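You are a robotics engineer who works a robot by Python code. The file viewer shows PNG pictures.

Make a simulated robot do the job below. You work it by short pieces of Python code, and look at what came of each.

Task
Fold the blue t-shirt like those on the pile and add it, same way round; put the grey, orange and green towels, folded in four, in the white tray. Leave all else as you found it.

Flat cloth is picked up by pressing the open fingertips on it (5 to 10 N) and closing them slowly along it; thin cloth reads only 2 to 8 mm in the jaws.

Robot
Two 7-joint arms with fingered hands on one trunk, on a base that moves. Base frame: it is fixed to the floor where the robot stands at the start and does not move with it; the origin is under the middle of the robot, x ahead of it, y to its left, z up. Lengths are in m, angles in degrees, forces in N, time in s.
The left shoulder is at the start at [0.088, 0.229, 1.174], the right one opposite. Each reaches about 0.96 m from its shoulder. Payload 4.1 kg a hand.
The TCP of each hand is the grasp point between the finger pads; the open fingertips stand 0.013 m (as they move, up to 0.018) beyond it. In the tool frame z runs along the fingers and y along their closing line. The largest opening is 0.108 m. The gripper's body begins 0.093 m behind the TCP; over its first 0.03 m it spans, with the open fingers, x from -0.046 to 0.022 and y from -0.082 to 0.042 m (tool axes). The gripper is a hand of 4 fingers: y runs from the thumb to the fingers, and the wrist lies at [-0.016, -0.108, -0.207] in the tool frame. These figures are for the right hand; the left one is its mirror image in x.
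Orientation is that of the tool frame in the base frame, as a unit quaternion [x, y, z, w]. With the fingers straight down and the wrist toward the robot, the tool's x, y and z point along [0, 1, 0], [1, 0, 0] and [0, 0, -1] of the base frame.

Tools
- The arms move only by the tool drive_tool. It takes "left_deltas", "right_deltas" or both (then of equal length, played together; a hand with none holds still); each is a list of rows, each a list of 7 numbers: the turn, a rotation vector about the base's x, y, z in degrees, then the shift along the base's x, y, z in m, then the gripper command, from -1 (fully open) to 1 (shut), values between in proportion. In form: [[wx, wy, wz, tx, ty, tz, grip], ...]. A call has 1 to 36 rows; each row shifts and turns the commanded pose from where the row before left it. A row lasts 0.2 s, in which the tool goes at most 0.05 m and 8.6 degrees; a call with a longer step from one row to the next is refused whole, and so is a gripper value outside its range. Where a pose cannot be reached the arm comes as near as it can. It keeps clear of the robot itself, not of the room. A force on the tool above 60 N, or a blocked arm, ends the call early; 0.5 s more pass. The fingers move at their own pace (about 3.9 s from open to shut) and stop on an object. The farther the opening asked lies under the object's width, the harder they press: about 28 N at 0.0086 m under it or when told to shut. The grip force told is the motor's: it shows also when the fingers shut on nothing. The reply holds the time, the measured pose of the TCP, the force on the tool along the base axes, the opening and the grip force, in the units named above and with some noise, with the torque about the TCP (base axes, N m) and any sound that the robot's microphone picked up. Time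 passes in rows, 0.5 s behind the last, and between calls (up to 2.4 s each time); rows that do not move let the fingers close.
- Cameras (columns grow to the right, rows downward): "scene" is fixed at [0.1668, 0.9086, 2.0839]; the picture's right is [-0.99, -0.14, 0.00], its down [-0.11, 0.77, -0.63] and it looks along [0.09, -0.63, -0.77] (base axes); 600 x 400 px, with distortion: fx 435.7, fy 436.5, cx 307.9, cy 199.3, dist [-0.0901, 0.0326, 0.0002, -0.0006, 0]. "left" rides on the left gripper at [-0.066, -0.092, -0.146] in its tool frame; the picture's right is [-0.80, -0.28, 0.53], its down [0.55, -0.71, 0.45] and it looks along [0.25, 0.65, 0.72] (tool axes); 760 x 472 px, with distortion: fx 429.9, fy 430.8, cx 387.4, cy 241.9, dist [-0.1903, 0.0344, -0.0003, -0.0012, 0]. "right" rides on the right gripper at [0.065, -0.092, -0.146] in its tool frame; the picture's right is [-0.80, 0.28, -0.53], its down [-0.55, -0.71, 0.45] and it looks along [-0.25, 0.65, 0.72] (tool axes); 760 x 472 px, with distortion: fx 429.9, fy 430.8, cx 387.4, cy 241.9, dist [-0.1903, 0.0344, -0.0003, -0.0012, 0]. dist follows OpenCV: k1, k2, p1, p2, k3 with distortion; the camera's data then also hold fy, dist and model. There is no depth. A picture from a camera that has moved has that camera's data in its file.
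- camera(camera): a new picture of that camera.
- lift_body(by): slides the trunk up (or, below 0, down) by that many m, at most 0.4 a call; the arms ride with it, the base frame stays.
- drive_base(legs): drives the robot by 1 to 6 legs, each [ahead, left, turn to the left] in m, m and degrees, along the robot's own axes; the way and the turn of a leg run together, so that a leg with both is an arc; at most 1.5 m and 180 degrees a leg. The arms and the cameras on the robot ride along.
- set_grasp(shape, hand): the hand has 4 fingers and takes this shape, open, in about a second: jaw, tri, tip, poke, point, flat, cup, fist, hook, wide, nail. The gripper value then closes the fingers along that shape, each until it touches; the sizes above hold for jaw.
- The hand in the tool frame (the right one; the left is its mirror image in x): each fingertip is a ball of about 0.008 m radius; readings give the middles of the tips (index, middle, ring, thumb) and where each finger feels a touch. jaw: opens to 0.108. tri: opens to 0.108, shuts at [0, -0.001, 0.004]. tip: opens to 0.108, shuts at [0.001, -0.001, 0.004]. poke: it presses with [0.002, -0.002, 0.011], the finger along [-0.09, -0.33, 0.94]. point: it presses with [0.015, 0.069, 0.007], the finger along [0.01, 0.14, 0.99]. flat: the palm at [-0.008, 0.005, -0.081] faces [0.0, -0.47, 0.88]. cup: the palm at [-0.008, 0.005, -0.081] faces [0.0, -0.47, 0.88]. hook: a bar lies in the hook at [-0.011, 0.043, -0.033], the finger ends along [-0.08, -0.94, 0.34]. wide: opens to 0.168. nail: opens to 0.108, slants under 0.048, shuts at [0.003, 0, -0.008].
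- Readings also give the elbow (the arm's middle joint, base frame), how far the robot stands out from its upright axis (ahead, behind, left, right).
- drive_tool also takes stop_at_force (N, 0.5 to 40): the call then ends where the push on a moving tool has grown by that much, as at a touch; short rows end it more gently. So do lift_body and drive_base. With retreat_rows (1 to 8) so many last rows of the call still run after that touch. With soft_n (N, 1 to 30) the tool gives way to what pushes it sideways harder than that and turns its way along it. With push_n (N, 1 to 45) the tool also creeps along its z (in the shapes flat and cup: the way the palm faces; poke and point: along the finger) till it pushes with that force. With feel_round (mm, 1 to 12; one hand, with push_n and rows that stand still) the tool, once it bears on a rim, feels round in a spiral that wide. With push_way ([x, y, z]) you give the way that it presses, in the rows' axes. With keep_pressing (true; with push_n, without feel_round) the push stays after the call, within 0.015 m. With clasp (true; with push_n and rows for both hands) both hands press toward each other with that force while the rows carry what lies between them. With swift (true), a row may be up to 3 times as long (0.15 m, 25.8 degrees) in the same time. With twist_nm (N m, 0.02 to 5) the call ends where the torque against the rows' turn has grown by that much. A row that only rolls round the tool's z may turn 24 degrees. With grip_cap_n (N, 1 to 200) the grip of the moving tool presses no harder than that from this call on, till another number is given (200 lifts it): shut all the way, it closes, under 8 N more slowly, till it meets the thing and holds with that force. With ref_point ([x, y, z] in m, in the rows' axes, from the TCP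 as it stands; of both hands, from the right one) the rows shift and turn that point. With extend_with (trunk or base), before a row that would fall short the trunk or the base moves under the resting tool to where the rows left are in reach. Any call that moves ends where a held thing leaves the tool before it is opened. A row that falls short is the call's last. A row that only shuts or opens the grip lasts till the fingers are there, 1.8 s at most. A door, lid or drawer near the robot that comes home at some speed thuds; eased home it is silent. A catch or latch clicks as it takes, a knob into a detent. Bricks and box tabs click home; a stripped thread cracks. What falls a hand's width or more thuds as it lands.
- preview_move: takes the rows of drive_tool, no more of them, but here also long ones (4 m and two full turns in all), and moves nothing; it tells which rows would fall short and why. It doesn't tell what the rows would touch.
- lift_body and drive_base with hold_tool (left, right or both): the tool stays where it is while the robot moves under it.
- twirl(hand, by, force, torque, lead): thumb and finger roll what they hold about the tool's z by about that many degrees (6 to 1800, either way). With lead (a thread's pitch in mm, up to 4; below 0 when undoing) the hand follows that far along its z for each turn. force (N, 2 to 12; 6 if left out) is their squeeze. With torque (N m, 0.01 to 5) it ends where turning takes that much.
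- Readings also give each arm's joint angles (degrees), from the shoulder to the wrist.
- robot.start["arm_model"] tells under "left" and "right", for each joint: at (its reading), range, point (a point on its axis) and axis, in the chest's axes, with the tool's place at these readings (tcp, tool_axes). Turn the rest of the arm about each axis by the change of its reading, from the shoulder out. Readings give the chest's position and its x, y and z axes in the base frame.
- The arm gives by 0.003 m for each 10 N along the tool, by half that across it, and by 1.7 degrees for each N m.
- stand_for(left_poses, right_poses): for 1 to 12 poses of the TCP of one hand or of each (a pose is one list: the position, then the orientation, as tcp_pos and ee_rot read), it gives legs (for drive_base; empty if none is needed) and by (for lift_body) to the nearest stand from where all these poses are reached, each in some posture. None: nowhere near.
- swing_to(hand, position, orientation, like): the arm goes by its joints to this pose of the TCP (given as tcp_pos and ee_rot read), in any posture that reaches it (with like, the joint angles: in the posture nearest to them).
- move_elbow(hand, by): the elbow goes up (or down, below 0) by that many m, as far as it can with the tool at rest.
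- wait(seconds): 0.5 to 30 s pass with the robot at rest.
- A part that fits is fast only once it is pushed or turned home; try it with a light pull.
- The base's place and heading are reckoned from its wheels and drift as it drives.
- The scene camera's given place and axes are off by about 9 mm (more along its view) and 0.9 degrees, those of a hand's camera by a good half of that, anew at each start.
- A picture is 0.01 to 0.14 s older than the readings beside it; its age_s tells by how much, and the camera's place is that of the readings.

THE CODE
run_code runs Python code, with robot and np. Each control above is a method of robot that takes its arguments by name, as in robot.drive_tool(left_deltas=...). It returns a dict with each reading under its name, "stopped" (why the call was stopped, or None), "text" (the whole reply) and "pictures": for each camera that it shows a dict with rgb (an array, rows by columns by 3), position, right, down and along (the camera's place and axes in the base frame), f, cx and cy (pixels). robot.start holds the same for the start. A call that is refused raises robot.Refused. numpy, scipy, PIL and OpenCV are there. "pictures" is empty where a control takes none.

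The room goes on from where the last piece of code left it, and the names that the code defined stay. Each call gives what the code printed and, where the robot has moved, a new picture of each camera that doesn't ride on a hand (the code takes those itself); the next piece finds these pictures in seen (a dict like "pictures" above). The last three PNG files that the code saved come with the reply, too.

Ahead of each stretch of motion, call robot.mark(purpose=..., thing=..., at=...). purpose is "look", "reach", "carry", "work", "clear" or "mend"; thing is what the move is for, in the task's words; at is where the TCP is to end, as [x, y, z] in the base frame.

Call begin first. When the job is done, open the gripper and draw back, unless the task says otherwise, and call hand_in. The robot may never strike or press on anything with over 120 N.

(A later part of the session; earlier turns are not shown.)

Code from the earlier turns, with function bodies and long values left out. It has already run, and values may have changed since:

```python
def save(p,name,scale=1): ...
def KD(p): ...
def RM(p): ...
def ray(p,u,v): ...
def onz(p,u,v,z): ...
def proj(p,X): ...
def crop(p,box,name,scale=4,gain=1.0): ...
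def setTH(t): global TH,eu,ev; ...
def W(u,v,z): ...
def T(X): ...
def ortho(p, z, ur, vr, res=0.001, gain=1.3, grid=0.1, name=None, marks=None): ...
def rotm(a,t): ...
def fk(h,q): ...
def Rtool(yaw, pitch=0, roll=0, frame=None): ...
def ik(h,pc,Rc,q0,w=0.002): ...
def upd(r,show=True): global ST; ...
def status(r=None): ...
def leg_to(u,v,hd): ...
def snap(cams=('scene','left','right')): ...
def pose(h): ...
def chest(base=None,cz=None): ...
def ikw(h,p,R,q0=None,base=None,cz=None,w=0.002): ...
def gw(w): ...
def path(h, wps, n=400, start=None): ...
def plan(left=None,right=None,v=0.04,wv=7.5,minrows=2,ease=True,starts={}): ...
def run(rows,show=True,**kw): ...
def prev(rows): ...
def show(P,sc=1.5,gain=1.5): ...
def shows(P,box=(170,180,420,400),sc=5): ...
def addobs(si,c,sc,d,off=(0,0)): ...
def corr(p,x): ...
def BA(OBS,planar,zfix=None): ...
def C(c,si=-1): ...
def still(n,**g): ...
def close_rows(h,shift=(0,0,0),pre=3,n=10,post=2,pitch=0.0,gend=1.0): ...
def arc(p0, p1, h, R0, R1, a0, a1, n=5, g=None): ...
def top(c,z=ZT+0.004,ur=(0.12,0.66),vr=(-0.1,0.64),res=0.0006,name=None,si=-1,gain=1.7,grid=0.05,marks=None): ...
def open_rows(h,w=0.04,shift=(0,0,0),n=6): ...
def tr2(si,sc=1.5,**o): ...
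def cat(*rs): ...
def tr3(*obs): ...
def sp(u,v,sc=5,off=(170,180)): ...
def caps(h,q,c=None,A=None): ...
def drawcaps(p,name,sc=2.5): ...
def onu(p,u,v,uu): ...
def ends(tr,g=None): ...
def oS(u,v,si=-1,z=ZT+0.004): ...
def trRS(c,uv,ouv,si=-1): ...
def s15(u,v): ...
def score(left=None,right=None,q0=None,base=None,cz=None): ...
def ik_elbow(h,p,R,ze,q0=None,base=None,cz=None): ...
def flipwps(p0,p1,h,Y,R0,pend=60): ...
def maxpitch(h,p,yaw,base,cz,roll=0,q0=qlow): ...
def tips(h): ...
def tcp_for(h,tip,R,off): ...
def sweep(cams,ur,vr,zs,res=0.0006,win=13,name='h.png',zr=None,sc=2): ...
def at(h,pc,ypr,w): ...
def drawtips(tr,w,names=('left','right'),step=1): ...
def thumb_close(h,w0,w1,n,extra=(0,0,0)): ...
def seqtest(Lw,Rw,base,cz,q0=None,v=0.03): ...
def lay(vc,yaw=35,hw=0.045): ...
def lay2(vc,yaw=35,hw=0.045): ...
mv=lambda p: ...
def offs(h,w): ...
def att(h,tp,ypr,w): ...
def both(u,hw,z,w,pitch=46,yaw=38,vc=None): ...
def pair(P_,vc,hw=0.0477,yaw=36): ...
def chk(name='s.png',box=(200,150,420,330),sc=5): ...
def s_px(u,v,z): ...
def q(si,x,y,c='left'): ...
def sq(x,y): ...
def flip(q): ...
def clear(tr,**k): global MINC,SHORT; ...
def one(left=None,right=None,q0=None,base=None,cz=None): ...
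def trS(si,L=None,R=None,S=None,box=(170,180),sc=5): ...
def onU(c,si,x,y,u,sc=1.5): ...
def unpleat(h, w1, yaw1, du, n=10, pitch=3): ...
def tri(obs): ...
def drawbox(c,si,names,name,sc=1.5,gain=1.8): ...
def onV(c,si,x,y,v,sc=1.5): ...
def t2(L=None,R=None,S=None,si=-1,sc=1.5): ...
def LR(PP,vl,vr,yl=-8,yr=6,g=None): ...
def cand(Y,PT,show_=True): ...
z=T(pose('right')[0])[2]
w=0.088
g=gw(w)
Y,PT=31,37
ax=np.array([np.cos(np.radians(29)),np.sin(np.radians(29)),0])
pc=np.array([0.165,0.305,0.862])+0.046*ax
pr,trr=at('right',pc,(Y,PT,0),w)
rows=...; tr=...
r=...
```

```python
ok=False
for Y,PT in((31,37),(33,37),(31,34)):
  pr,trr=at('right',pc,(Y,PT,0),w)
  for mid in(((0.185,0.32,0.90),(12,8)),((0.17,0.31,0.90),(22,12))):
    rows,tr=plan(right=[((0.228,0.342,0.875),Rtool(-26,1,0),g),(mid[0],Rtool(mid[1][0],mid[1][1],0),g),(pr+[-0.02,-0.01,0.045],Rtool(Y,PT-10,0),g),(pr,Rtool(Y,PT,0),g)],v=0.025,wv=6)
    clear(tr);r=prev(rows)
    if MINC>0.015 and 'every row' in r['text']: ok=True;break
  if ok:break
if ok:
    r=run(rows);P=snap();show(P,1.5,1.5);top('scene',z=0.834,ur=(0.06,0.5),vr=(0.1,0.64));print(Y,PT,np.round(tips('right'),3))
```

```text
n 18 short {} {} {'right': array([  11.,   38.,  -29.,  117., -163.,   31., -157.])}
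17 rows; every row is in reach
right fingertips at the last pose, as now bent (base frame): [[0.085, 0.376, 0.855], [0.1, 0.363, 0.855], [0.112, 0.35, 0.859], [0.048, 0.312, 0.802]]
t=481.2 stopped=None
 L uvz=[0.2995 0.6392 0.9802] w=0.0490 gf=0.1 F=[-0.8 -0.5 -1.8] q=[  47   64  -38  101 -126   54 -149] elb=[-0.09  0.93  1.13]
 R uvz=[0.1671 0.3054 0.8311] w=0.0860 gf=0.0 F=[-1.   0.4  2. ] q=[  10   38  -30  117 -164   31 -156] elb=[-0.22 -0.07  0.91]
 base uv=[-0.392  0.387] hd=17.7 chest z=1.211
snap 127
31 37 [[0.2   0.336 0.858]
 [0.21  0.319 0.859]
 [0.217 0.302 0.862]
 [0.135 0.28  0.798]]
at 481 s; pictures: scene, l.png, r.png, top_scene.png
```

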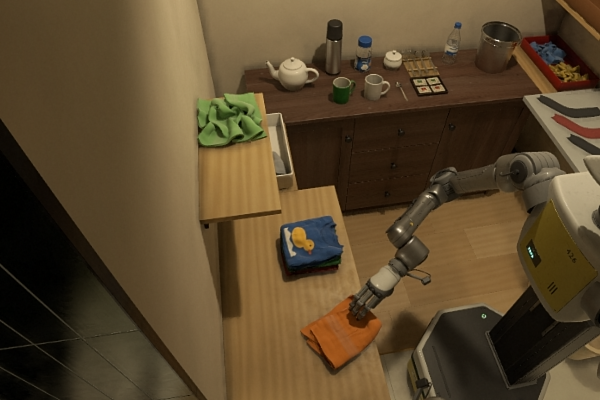

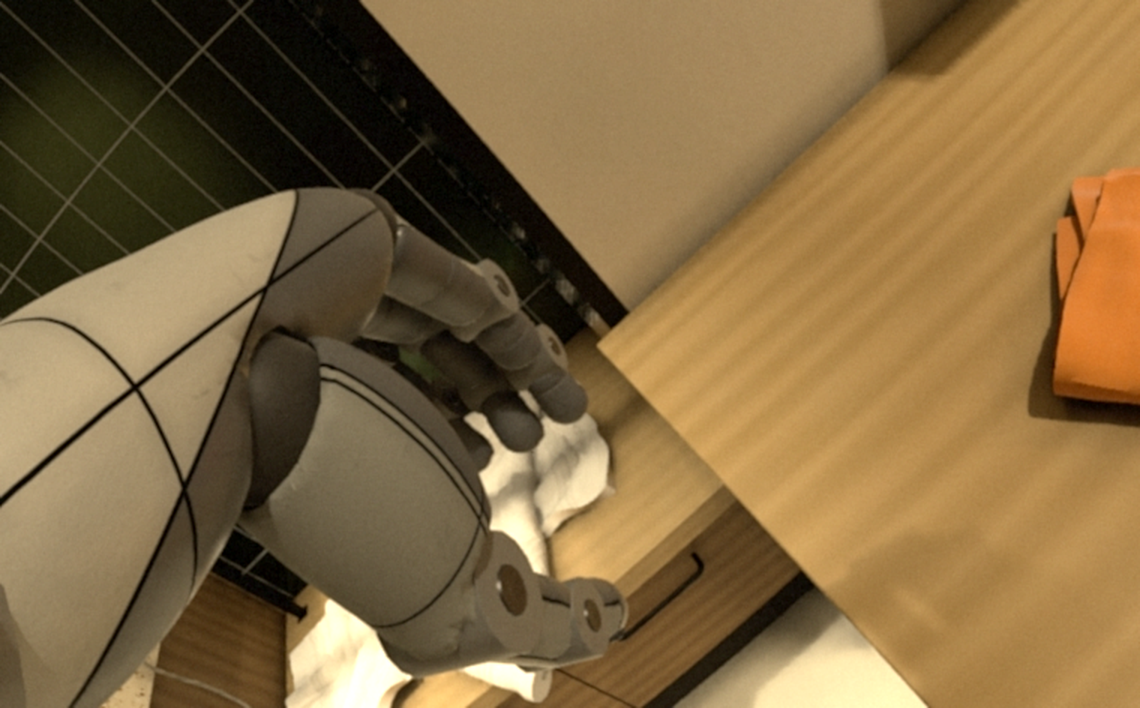

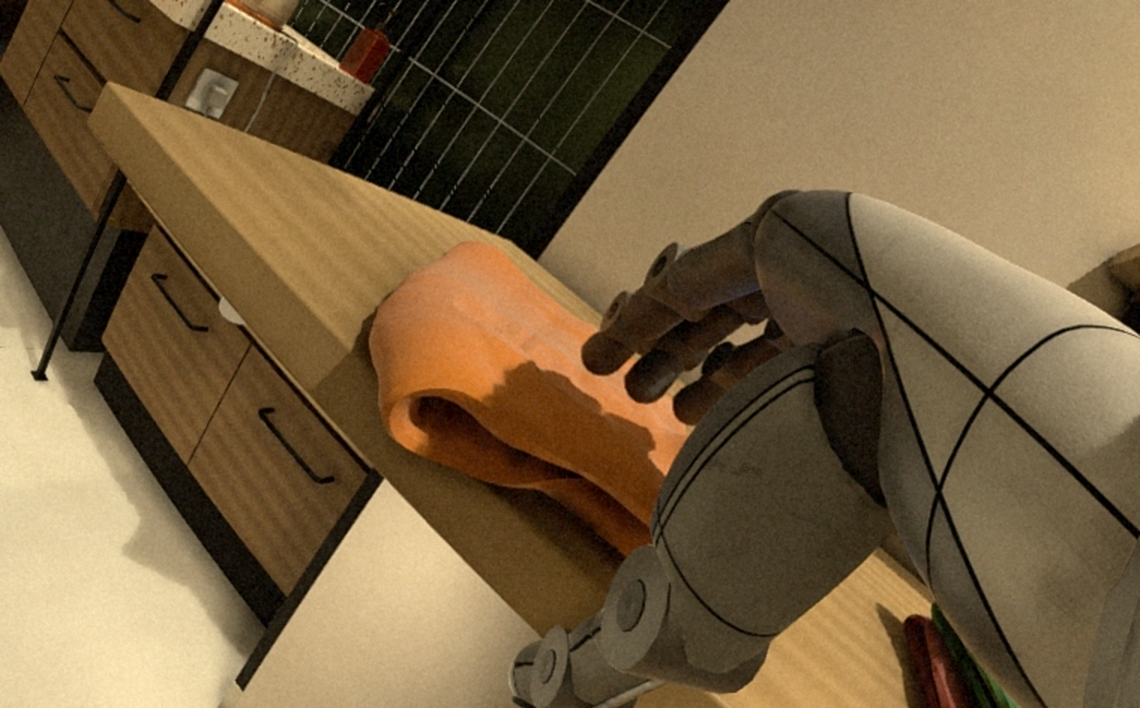

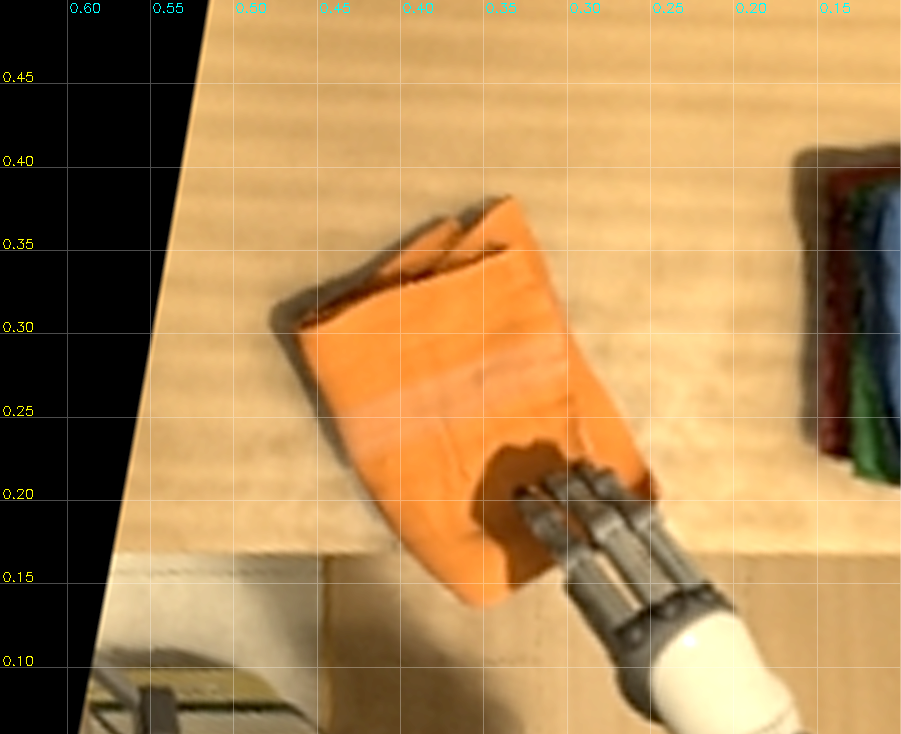

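```python
rows={'right_deltas':[[0,0,0,0,0,-0.004,g]]*4+[[0]*6+[g]]*4}
r=run(rows,push_n=6,push_way=[0,0,-1]);trr=np.array(tips('right'));print(trr.round(4))
if not r['stopped'] and trr[:2,2].mean()<0.843:
    pr=T(pose('right')[0]);d=(0.163-trr[:2,0].mean())/ax[0]
    rows,tr=plan(right=[(pr+d*ax+[0,0,-0.0005],Rtool(Y,PT,0),None)],v=0.009,wv=3)
    r=prev(rows)
    if 'every row' in r['text']:
        r=run(rows);print(np.round(tips('right'),3))
P=snap();show({'right':P['right']},1.5,1.6);top('scene',z=0.83,ur=(0.06,0.5),vr=(0.1,0.64))
```

```text
t=483.1 stopped=None
 L uvz=[0.2996 0.6392 0.9802] w=0.0490 gf=0.0 F=[-0.8 -0.7 -1.7] q=[  47   64  -38  101 -126   54 -149] elb=[-0.09  0.93  1.13]
 R uvz=[0.1671 0.3052 0.8153] w=0.0862 gf=0.1 F=[0.  0.6 1.6] q=[  10   38  -30  115 -165   29 -156] elb=[-0.23 -0.07  0.91]
 base uv=[-0.392  0.387] hd=17.7 chest z=1.211
[[0.1998 0.3356 0.8426]
 [0.2101 0.319  0.8429]
 [0.2172 0.3021 0.8464]
 [0.1348 0.2796 0.7824]]
7 rows; every row is in reach
right fingertips at the last pose, as now bent (base frame): [[0.055, 0.344, 0.842], [0.07, 0.332, 0.843], [0.082, 0.318, 0.846], [0.012, 0.271, 0.781]]
t=484.8 stopped=None
 L uvz=[0.2995 0.6391 0.9803] w=0.0490 gf=0.1 F=[-0.8 -0.6 -1.8] q=[  47   64  -38  101 -126   54 -149] elb=[-0.09  0.93  1.13]
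 R uvz=[0.1246 0.2818 0.8145] w=0.0862 gf=0.0 F=[0.6 1.  1.6] q=[   3   40  -28  121 -165   27 -158] elb=[-0.28 -0.09  0.91]
 base uv=[-0.392  0.387] hd=17.7 chest z=1.210
[[0.157 0.312 0.842]
 [0.168 0.296 0.842]
 [0.175 0.279 0.846]
 [0.093 0.256 0.781]]
snap 128
at 485 s; pictures: scene, r.png, top_scene.png
```

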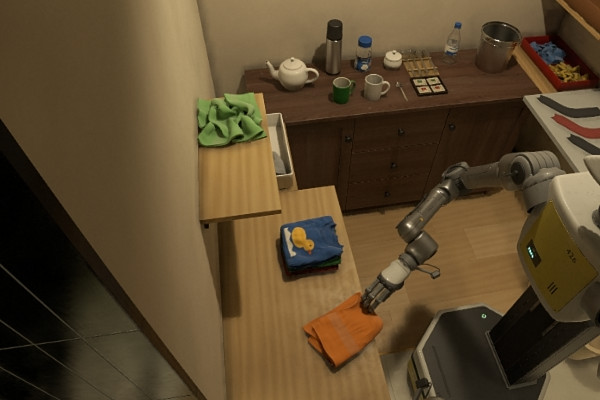

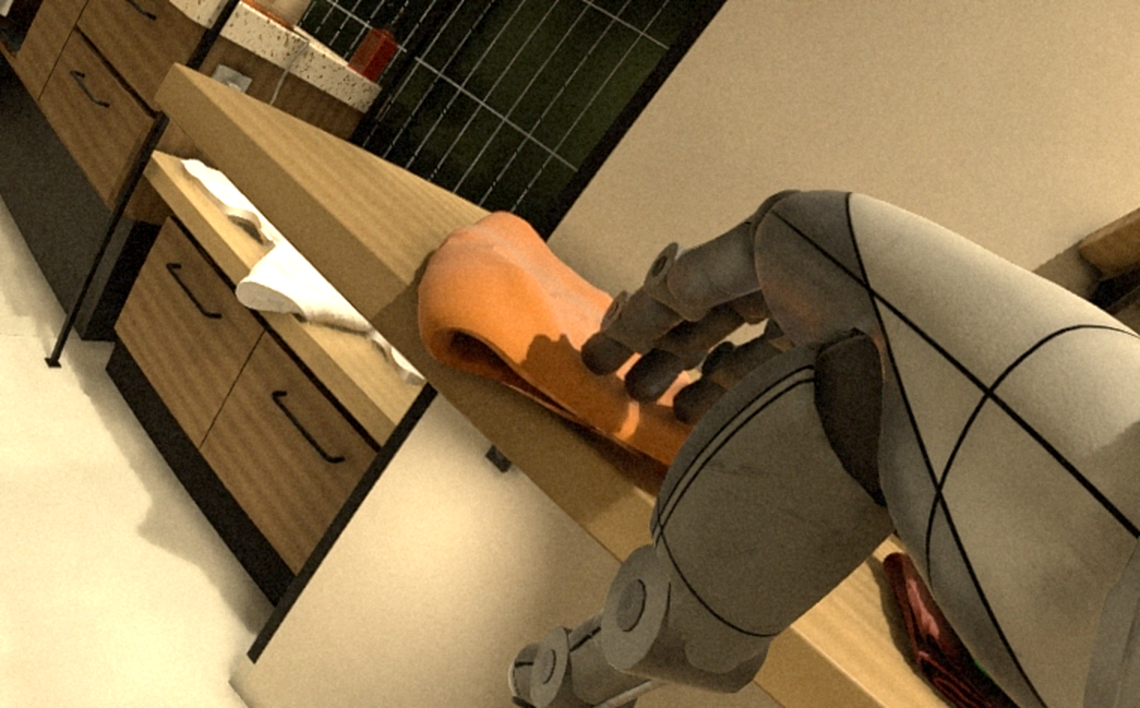

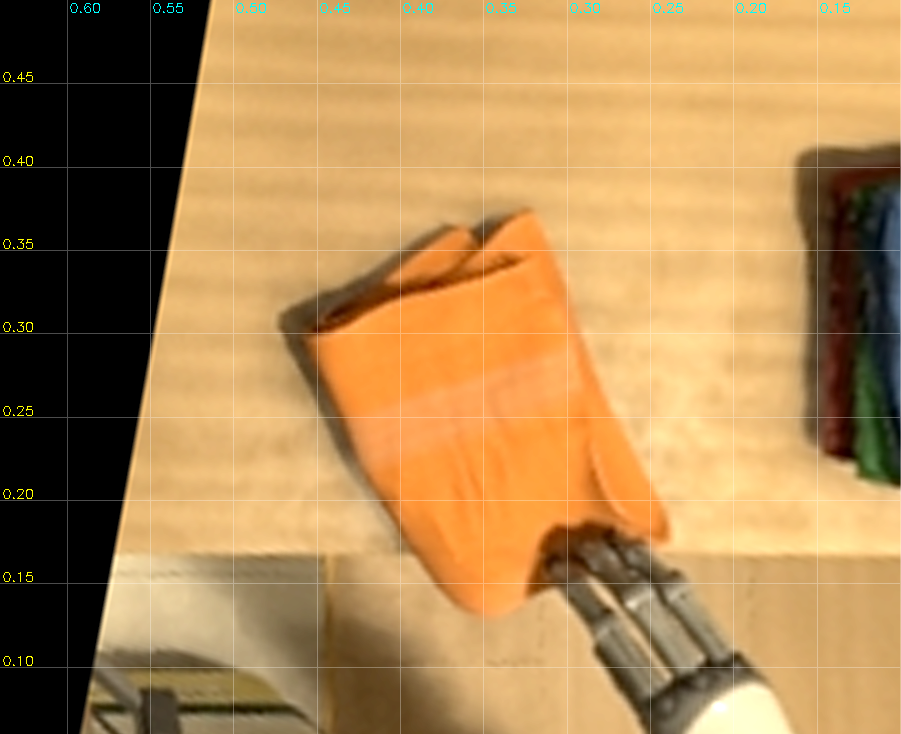

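```python
robot.mark(purpose='mend',thing='orange towel',at=list(W(0.125,0.283,0.808)))
Y,PT=32,36;Rr=Rtool(Y,PT,0)
p1=at('right',(0.166,0.306,0.856),(Y,PT,0),w)[0];p2=at('right',(0.196,0.322,0.856),(Y,PT,0),w)[0];p3=at('right',(0.201,0.324,0.8345),(Y,PT,0),w)[0]
rows,tr=plan(right=[(p1,Rr,g),(p2,Rr,g),(p3,Rr,g)],v=0.012,wv=3)
rows=cat(rows,still(2,right=None));r=prev(rows)
if 'every row' in r['text']:
    r=run(rows);print(np.round(tips('right'),4),r.get('right_mean force'))
P=snap();show({'right':P['right']},1.5,1.6)
```

```text
10 rows; every row is in reach
right fingertips at the last pose, as now bent (base frame): [[0.086, 0.375, 0.834], [0.101, 0.363, 0.835], [0.113, 0.35, 0.838], [0.043, 0.301, 0.775]]
t=487.0 stopped=None
 L uvz=[0.2994 0.6392 0.9802] w=0.0490 gf=0.1 F=[-1.  -1.1 -1.9] q=[  47   64  -38  101 -126   54 -149] elb=[-0.09  0.93  1.13]
 R uvz=[0.1633 0.3009 0.8087] w=0.0866 gf=0.1 F=[-0.3 -0.6  2.9] q=[  10   39  -31  114 -162   27 -158] elb=[-0.23 -0.08  0.91]
 base uv=[-0.392  0.387] hd=17.7 chest z=1.210
[[0.1954 0.3323 0.8364]
 [0.2061 0.3161 0.836 ]
 [0.2136 0.2995 0.8397]
 [0.1316 0.2742 0.7762]] [-0.6, -1.01, 3.2]
snap 129
at 487 s; pictures: scene, r.png
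```

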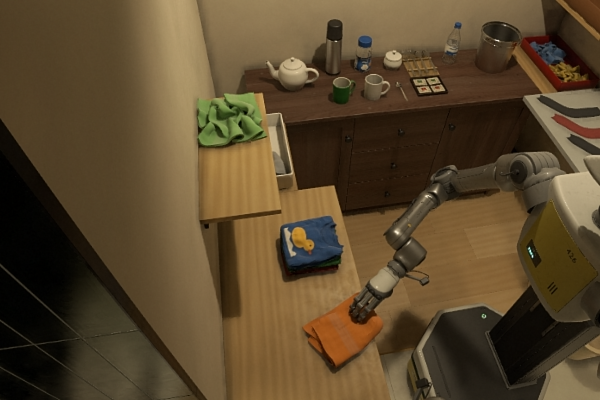

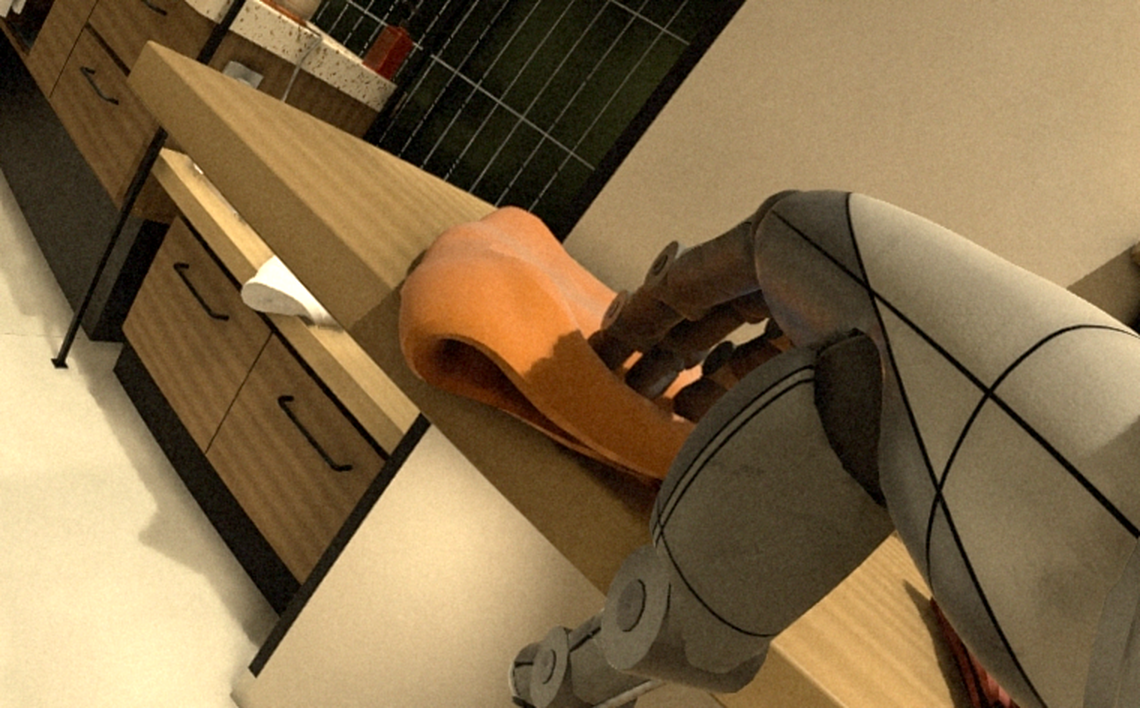

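```python
robot.mark(purpose='reach',thing='orange towel',at=list(W(0.125,0.28,0.807)))
pr=T(pose('right')[0]);trr=np.array(tips('right'));d=(0.163-trr[:2,0].mean())/ax[0]
r0={'right_deltas':[[0,0,0,0,0,-0.0022,g]]}
rows,tr=plan(right=[(pr+d*ax,Rr,None)],v=0.008,wv=3);rows=cat(r0,rows)
r=prev(rows)
if 'every row' in r['text']:
    r=run(rows);print(np.round(tips('right'),3))
P=snap();show({'right':P['right']},1.5,1.6);top('scene',z=0.83,ur=(0.06,0.5),vr=(0.1,0.64))
```

```text
8 rows; every row is in reach
right fingertips at the last pose, as now bent (base frame): [[0.057, 0.344, 0.832], [0.072, 0.332, 0.832], [0.084, 0.318, 0.836], [0.013, 0.27, 0.773]]
t=489.1 stopped=None
 L uvz=[0.2995 0.6392 0.9802] w=0.0490 gf=0.0 F=[-1.  -1.2 -1.9] q=[  47   64  -38  101 -126   54 -149] elb=[-0.09  0.93  1.13]
 R uvz=[0.1266 0.2803 0.8073] w=0.0859 gf=0.1 F=[2.9 1.8 4.9] q=[   4   42  -29  119 -164   26 -158] elb=[-0.27 -0.1   0.92]
 base uv=[-0.392  0.387] hd=17.7 chest z=1.210
[[0.159 0.311 0.833]
 [0.169 0.295 0.835]
 [0.177 0.278 0.838]
 [0.095 0.254 0.775]]
snap 130
at 489 s; pictures: scene, r.png, top_scene.png
```

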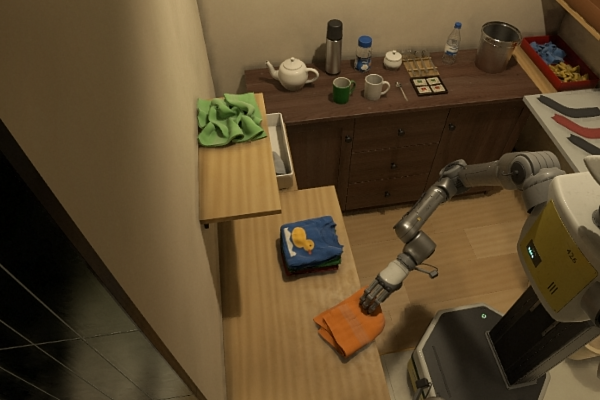

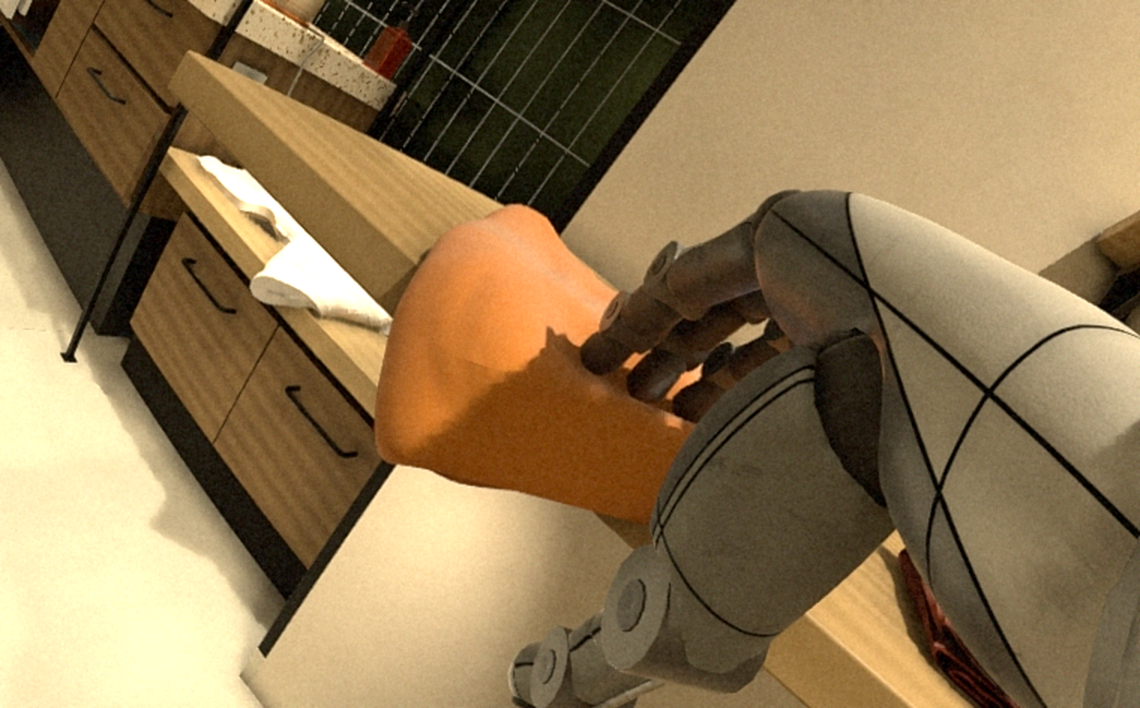

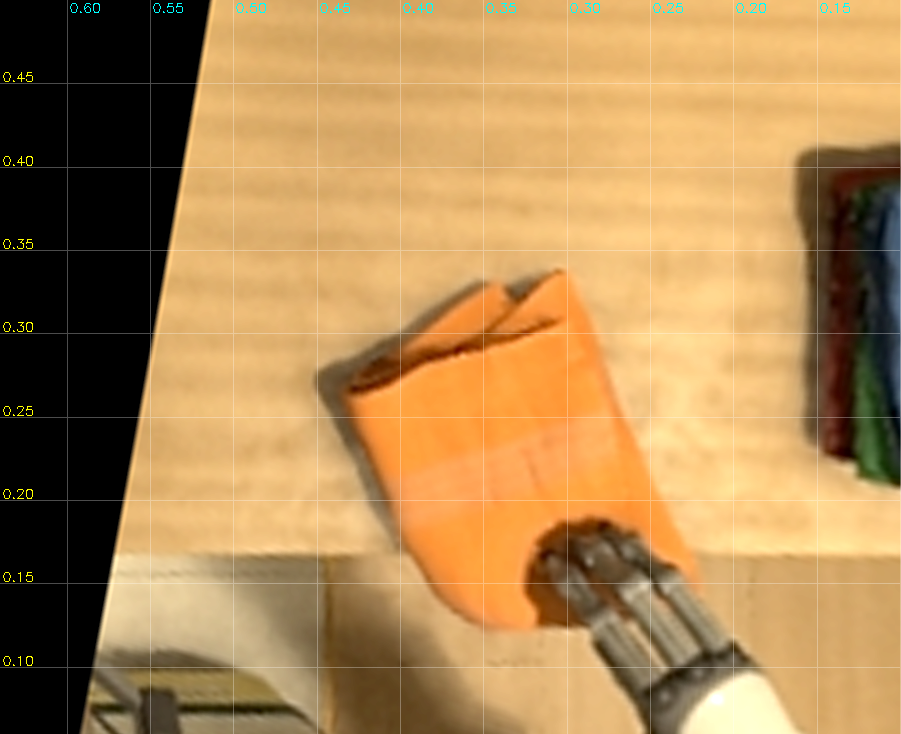

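```python
for x,y in((520,492),(575,505),(620,517),(650,521)):
    print((x,y),[onU('right',-1,x,y,u) for u in(0.115,0.125,0.135)])
tp=np.array(tips('right'));f=tp[:2].mean(0);t_=tp[3]
for s in(0,0.2,0.3,0.4,0.5,0.65):print(s,(t_+(f-t_)*s).round(3))
```

```text
(520, 492) [array([0.115, 0.293, 0.796]), array([0.125, 0.296, 0.791]), array([0.135, 0.299, 0.786])]
(575, 505) [array([0.115, 0.279, 0.804]), array([0.125, 0.281, 0.8  ]), array([0.135, 0.283, 0.796])]
(620, 517) [array([0.115, 0.268, 0.811]), array([0.125, 0.269, 0.807]), array([0.135, 0.27 , 0.803])]
(650, 521) [array([0.115, 0.261, 0.815]), array([0.125, 0.262, 0.812]), array([0.135, 0.263, 0.809])]
0 [0.095 0.254 0.775]
0.2 [0.109 0.264 0.787]
0.3 [0.116 0.269 0.793]
0.4 [0.123 0.274 0.798]
0.5 [0.129 0.279 0.804]
0.65 [0.14  0.286 0.813]
at 489 s; pictures: none, as the robot has not moved
```

```python
rows={'right_deltas':thumb_close('right',0.086,0.024,13,(0.0,0,0.001))+[[0]*6+[1]]*4}
r=prev(rows)
if 'every row' in r['text']:
    r=run(rows,grip_cap_n=16);print(np.round(tips('right'),3))
P=snap();show({'right':P['right']},1.5,1.7);top('scene',z=0.83,ur=(0.06,0.5),vr=(0.1,0.64))
```

```text
17 rows; every row is in reach
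right fingertips at the last pose, as now bent (base frame): [[0.072, 0.363, 0.851], [0.087, 0.351, 0.851], [0.1, 0.338, 0.855], [0.029, 0.289, 0.793]]
t=493.5 stopped=None
 L uvz=[0.2993 0.6392 0.9803] w=0.0490 gf=0.1 F=[-1.3 -1.1 -2.1] q=[  47   64  -38  101 -126   54 -149] elb=[-0.09  0.93  1.13]
 R uvz=[0.147  0.2941 0.8284] w=0.0173 gf=15.8 F=[ 1.  -0.6  7.2] q=[   8   40  -29  119 -161   30 -159] elb=[-0.24 -0.09  0.91]
 base uv=[-0.392  0.387] hd=17.7 chest z=1.210
[[0.154 0.308 0.833]
 [0.167 0.294 0.836]
 [0.172 0.278 0.836]
 [0.14  0.291 0.821]]
snap 131
at 494 s; pictures: scene, r.png, top_scene.png
```

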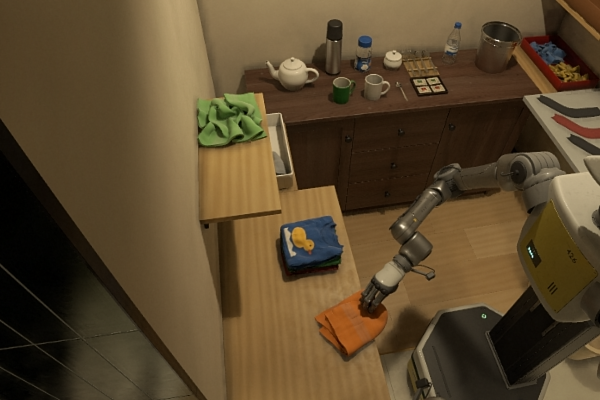

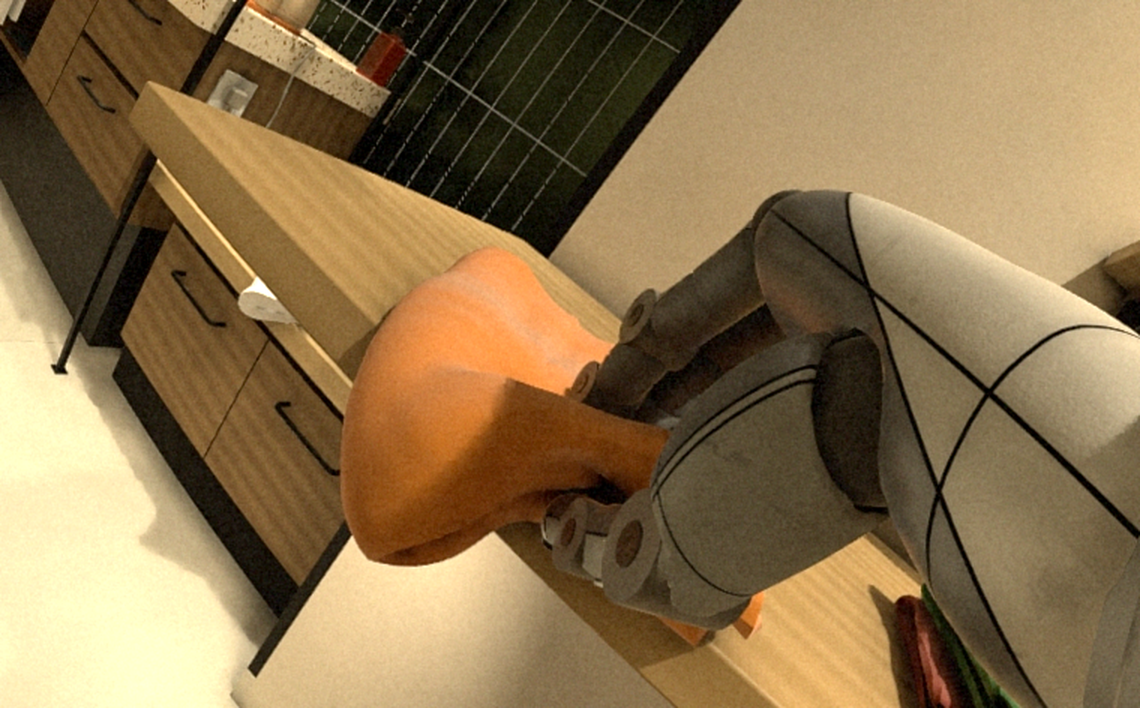

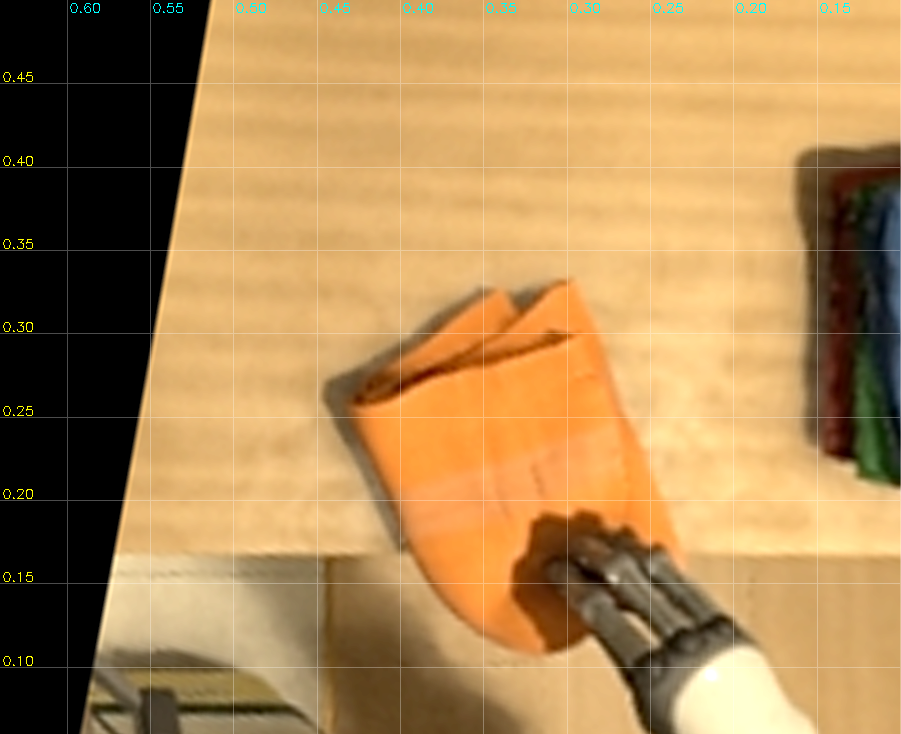

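```python
robot.mark(purpose='carry',thing='orange towel',at=list(W(0.25,0.32,1.04)))
rows,tr=plan(right=[((0.158,0.30,0.86),Rtool(32,34,0),None),((0.21,0.325,0.95),Rtool(29,26,0),None),((0.25,0.335,1.035),Rtool(22,20,0),None)],v=0.02,wv=4)
clear(tr);r=prev(rows)
if 'every row' in r['text'] and MINC>0.015:
    r=run(rows);P=snap();show(P,1.3,1.6);shows(P,box=(260,220,420,380),sc=6)
```

```text
n 15 short {} {} {'right': array([  46.,   32.,  -23.,  114., -148.,   82., -151.])}
14 rows; every row is in reach
right fingertips at the last pose, as now bent (base frame): [[0.143, 0.41, 1.032], [0.157, 0.398, 1.033], [0.165, 0.382, 1.035], [0.128, 0.389, 1.027]]
t=497.6 stopped=None
 L uvz=[0.2997 0.6394 0.9802] w=0.0490 gf=0.1 F=[-0.7  0.3 -1.6] q=[  47   64  -38  101 -126   54 -149] elb=[-0.09  0.93  1.13]
 R uvz=[0.2496 0.3341 1.0308] w=0.0074 gf=16.2 F=[ 0.3  0.8 -1.4] q=[  49   37  -28  115 -146   79 -144] elb=[-0.01 -0.03  1.04]
 base uv=[-0.392  0.387] hd=17.7 chest z=1.210
snap 132
at 498 s; pictures: scene, l.png, r.png, s.png
```

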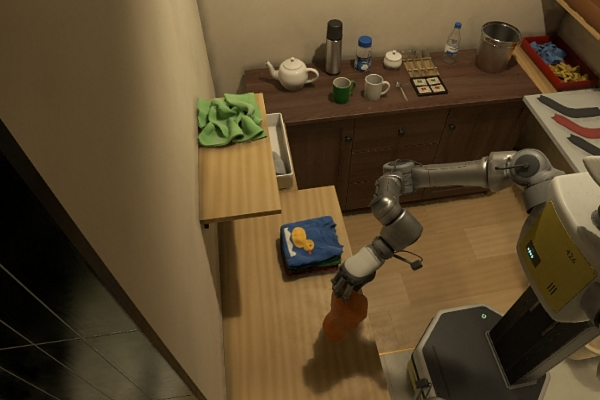

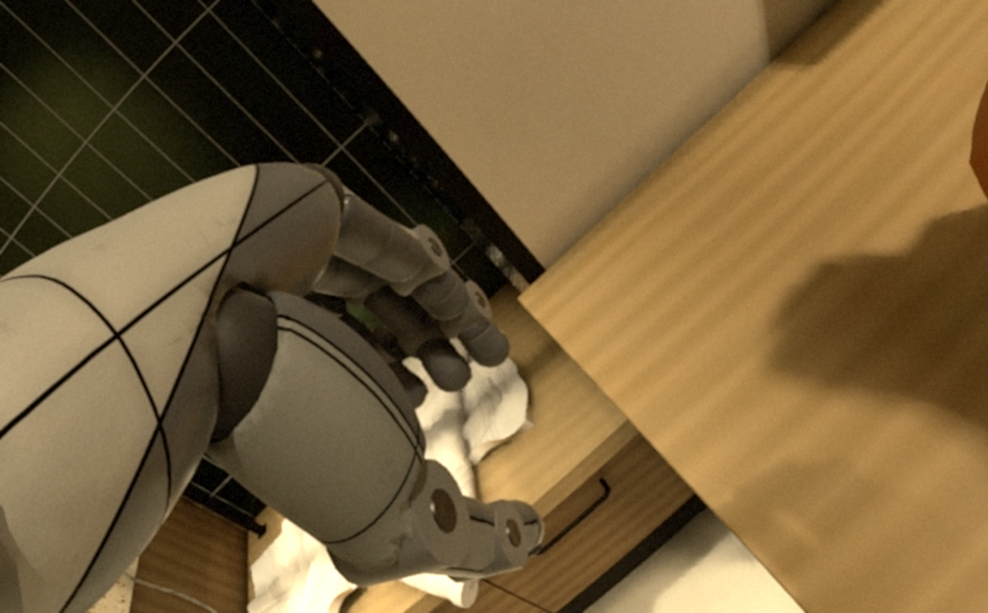

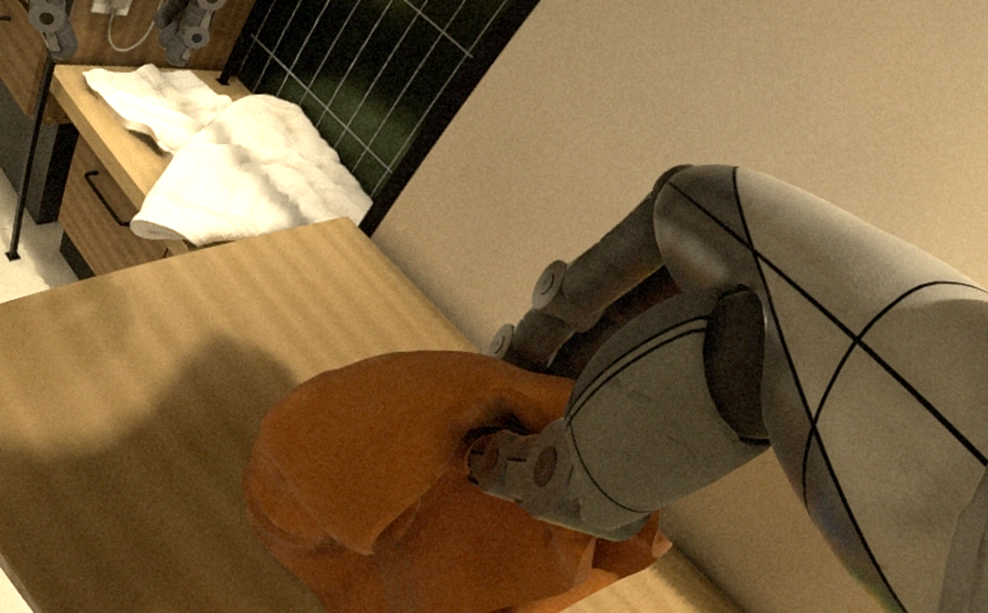

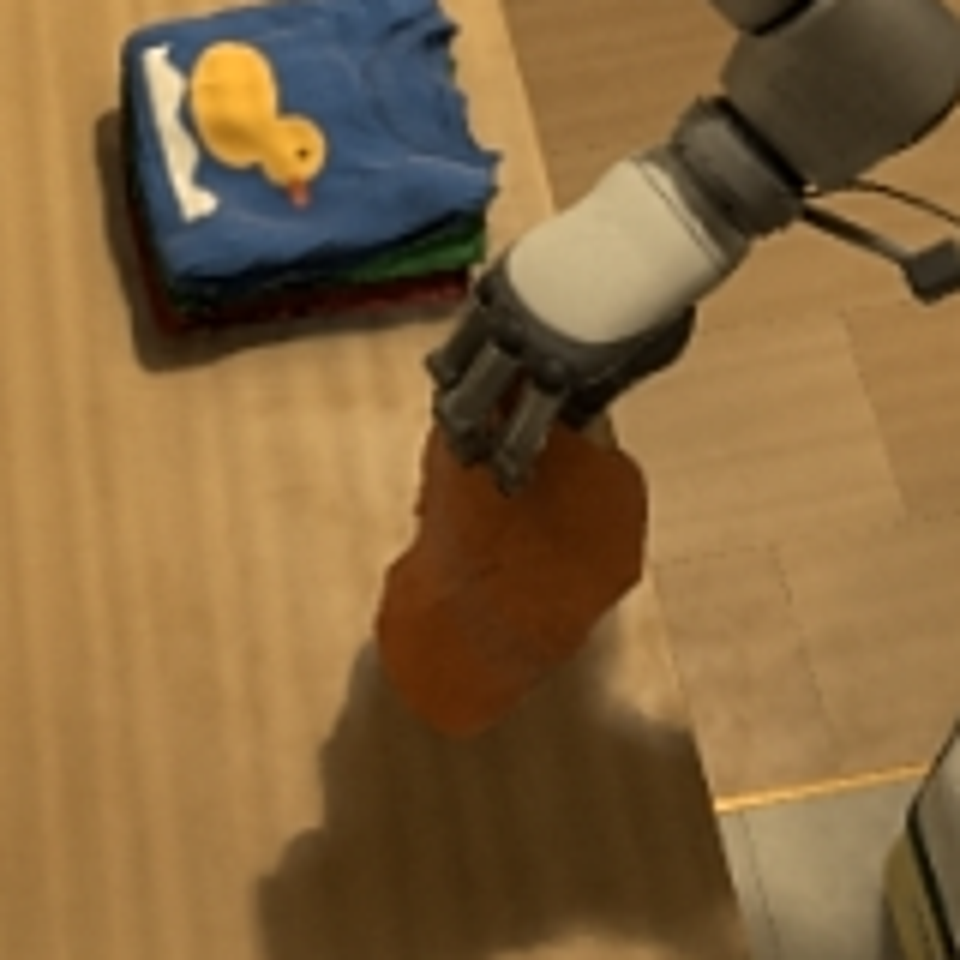

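```python
crop(P['right'],(160,240,560,472),'r.png',3,2.6)
crop(P['scene'],(310,275,380,350),'s.png',12,2.2)
```

```text
at 498 s; pictures: r.png, s.png
```

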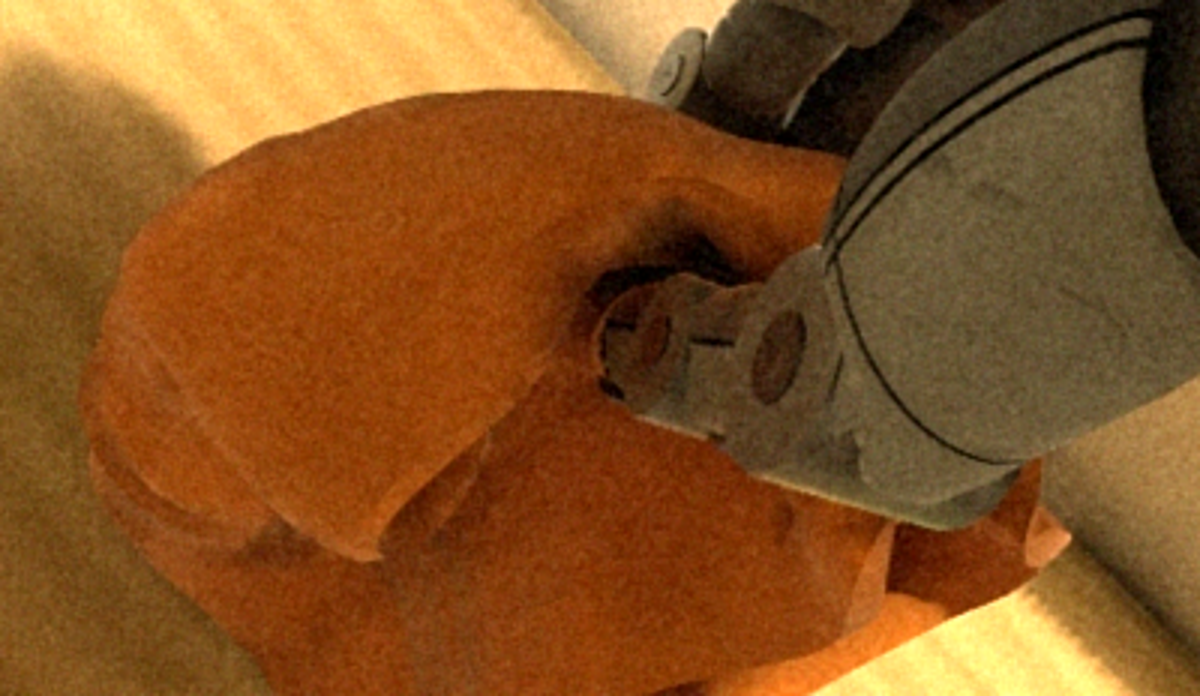

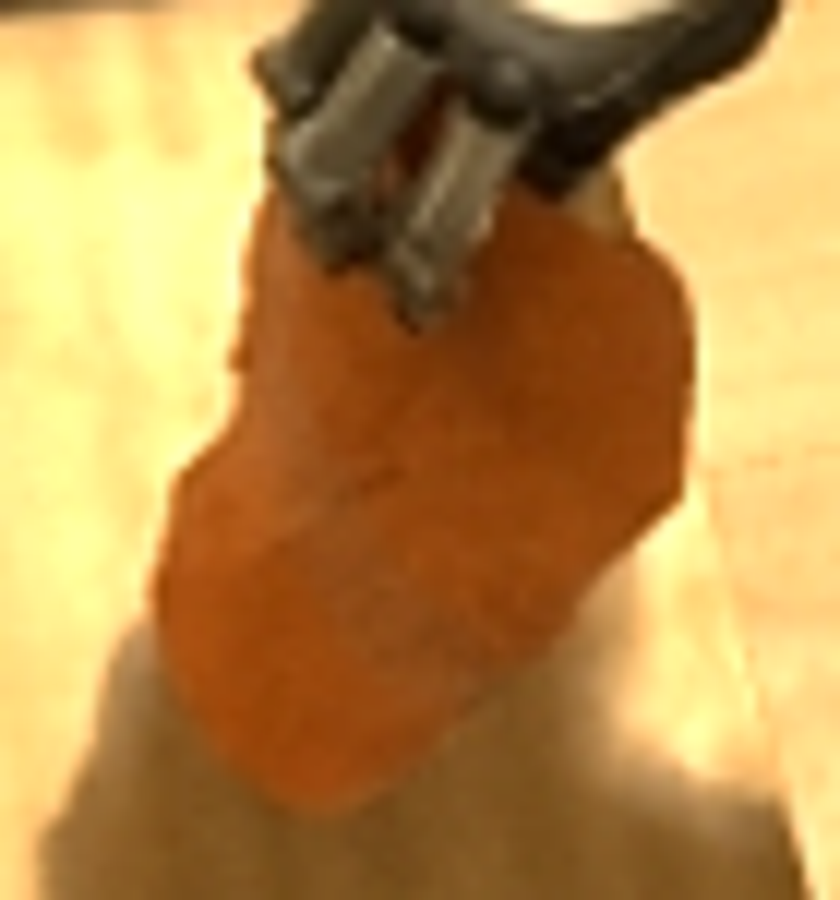

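```python
robot.mark(purpose='look',thing='orange towel',at=list(W(0.15,0.55,0.98)))
rows,tr=plan(left=[((0.15,0.55,0.975),Rtool(-33,24,0),None)],v=0.03,wv=5)
clear(tr);r=prev(rows)
if 'every row' in r['text'] and MINC>0.015:
    r=run(rows);P=snap();show({'left':P['left']},1.5,2.0)
```

```text
n 9 short {} {} {'left': array([  33.,   69.,  -34.,  129., -135.,   45., -143.])}
8 rows; every row is in reach
left fingertips at the last pose, as now bent (base frame): [[0.005, 0.554, 0.985], [0.009, 0.571, 0.985], [0.012, 0.588, 0.988], [-0.051, 0.58, 0.959]]
t=500.3 stopped=None
 L uvz=[0.1491 0.5501 0.9749] w=0.0490 gf=0.0 F=[-2.  -0.2 -1.3] q=[  34   70  -34  130 -135   45 -142] elb=[-0.15  0.96  1.12]
 R uvz=[0.2497 0.3341 1.0306] w=0.0074 gf=15.9 F=[ 0.1  0.8 -1.4] q=[  49   37  -29  115 -146   79 -145] elb=[-0.01 -0.03  1.04]
 base uv=[-0.392  0.387] hd=17.7 chest z=1.210
snap 133
at 500 s; pictures: scene, l.png
```

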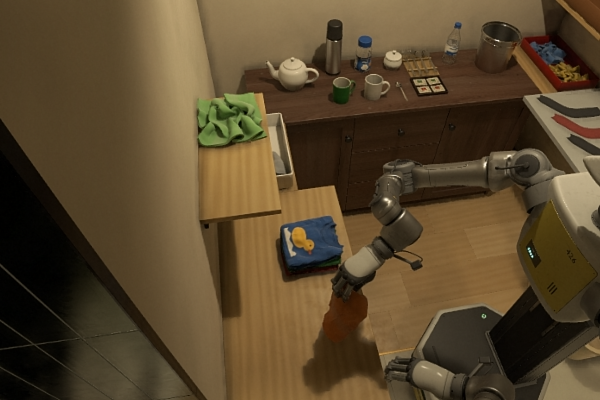

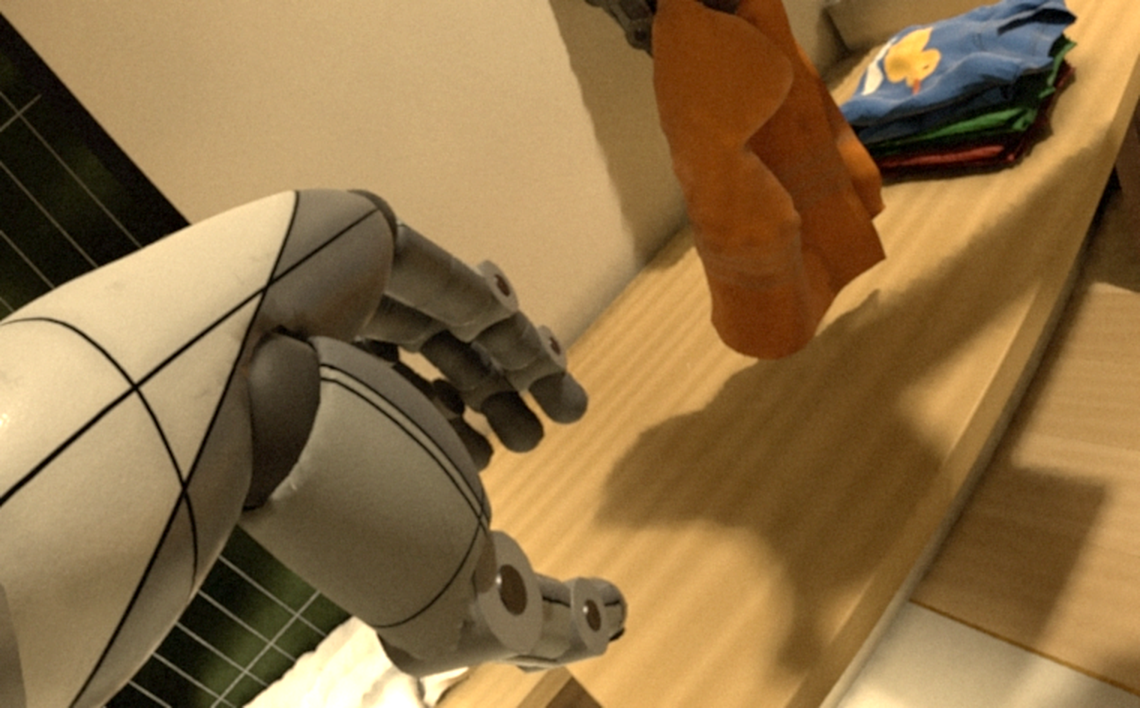

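```python
crop(P['left'],(410,0,620,260),'l.png',4,2.4)
print('spine bottom',tri([('left',-1,765/1.5,355/1.5),('scene',-1,310+320/12,275+810/12)]))
print('spine corner',tri([('left',-1,750/1.5,140/1.5),('right',-1,160+380/3,240+560/3)]),tri([('left',-1,785/1.5,95/1.5),('right',-1,160+380/3,240+560/3)]))
print('top corner',tri([('left',-1,883/1.5,208/1.5),('right',-1,160+1070/3,240+540/3)]))
for u in(0.26,0.28,0.30,0.32): print(u,onU('left',-1,885,257,u),onU('left',-1,882,210,u),onU('left',-1,765,357,u))
```

```text
spine bottom (array([0.282, 0.391, 0.851]), [0.0033, 0.0033])
spine corner (array([0.234, 0.341, 0.966]), [0.0118, 0.0118]) (array([0.212, 0.337, 0.985]), [0.0029, 0.0029])
top corner (array([0.301, 0.239, 0.922]), [0.0734, 0.0734])
0.26 [0.26  0.28  0.838] [0.26  0.262 0.864] [0.26  0.403 0.867]
0.28 [0.28  0.259 0.821] [0.28  0.239 0.848] [0.28  0.39  0.852]
0.3 [0.3   0.237 0.804] [0.3   0.216 0.833] [0.3   0.377 0.837]
0.32 [0.32  0.215 0.786] [0.32  0.193 0.817] [0.32  0.365 0.822]
at 500 s; pictures: l.png
```

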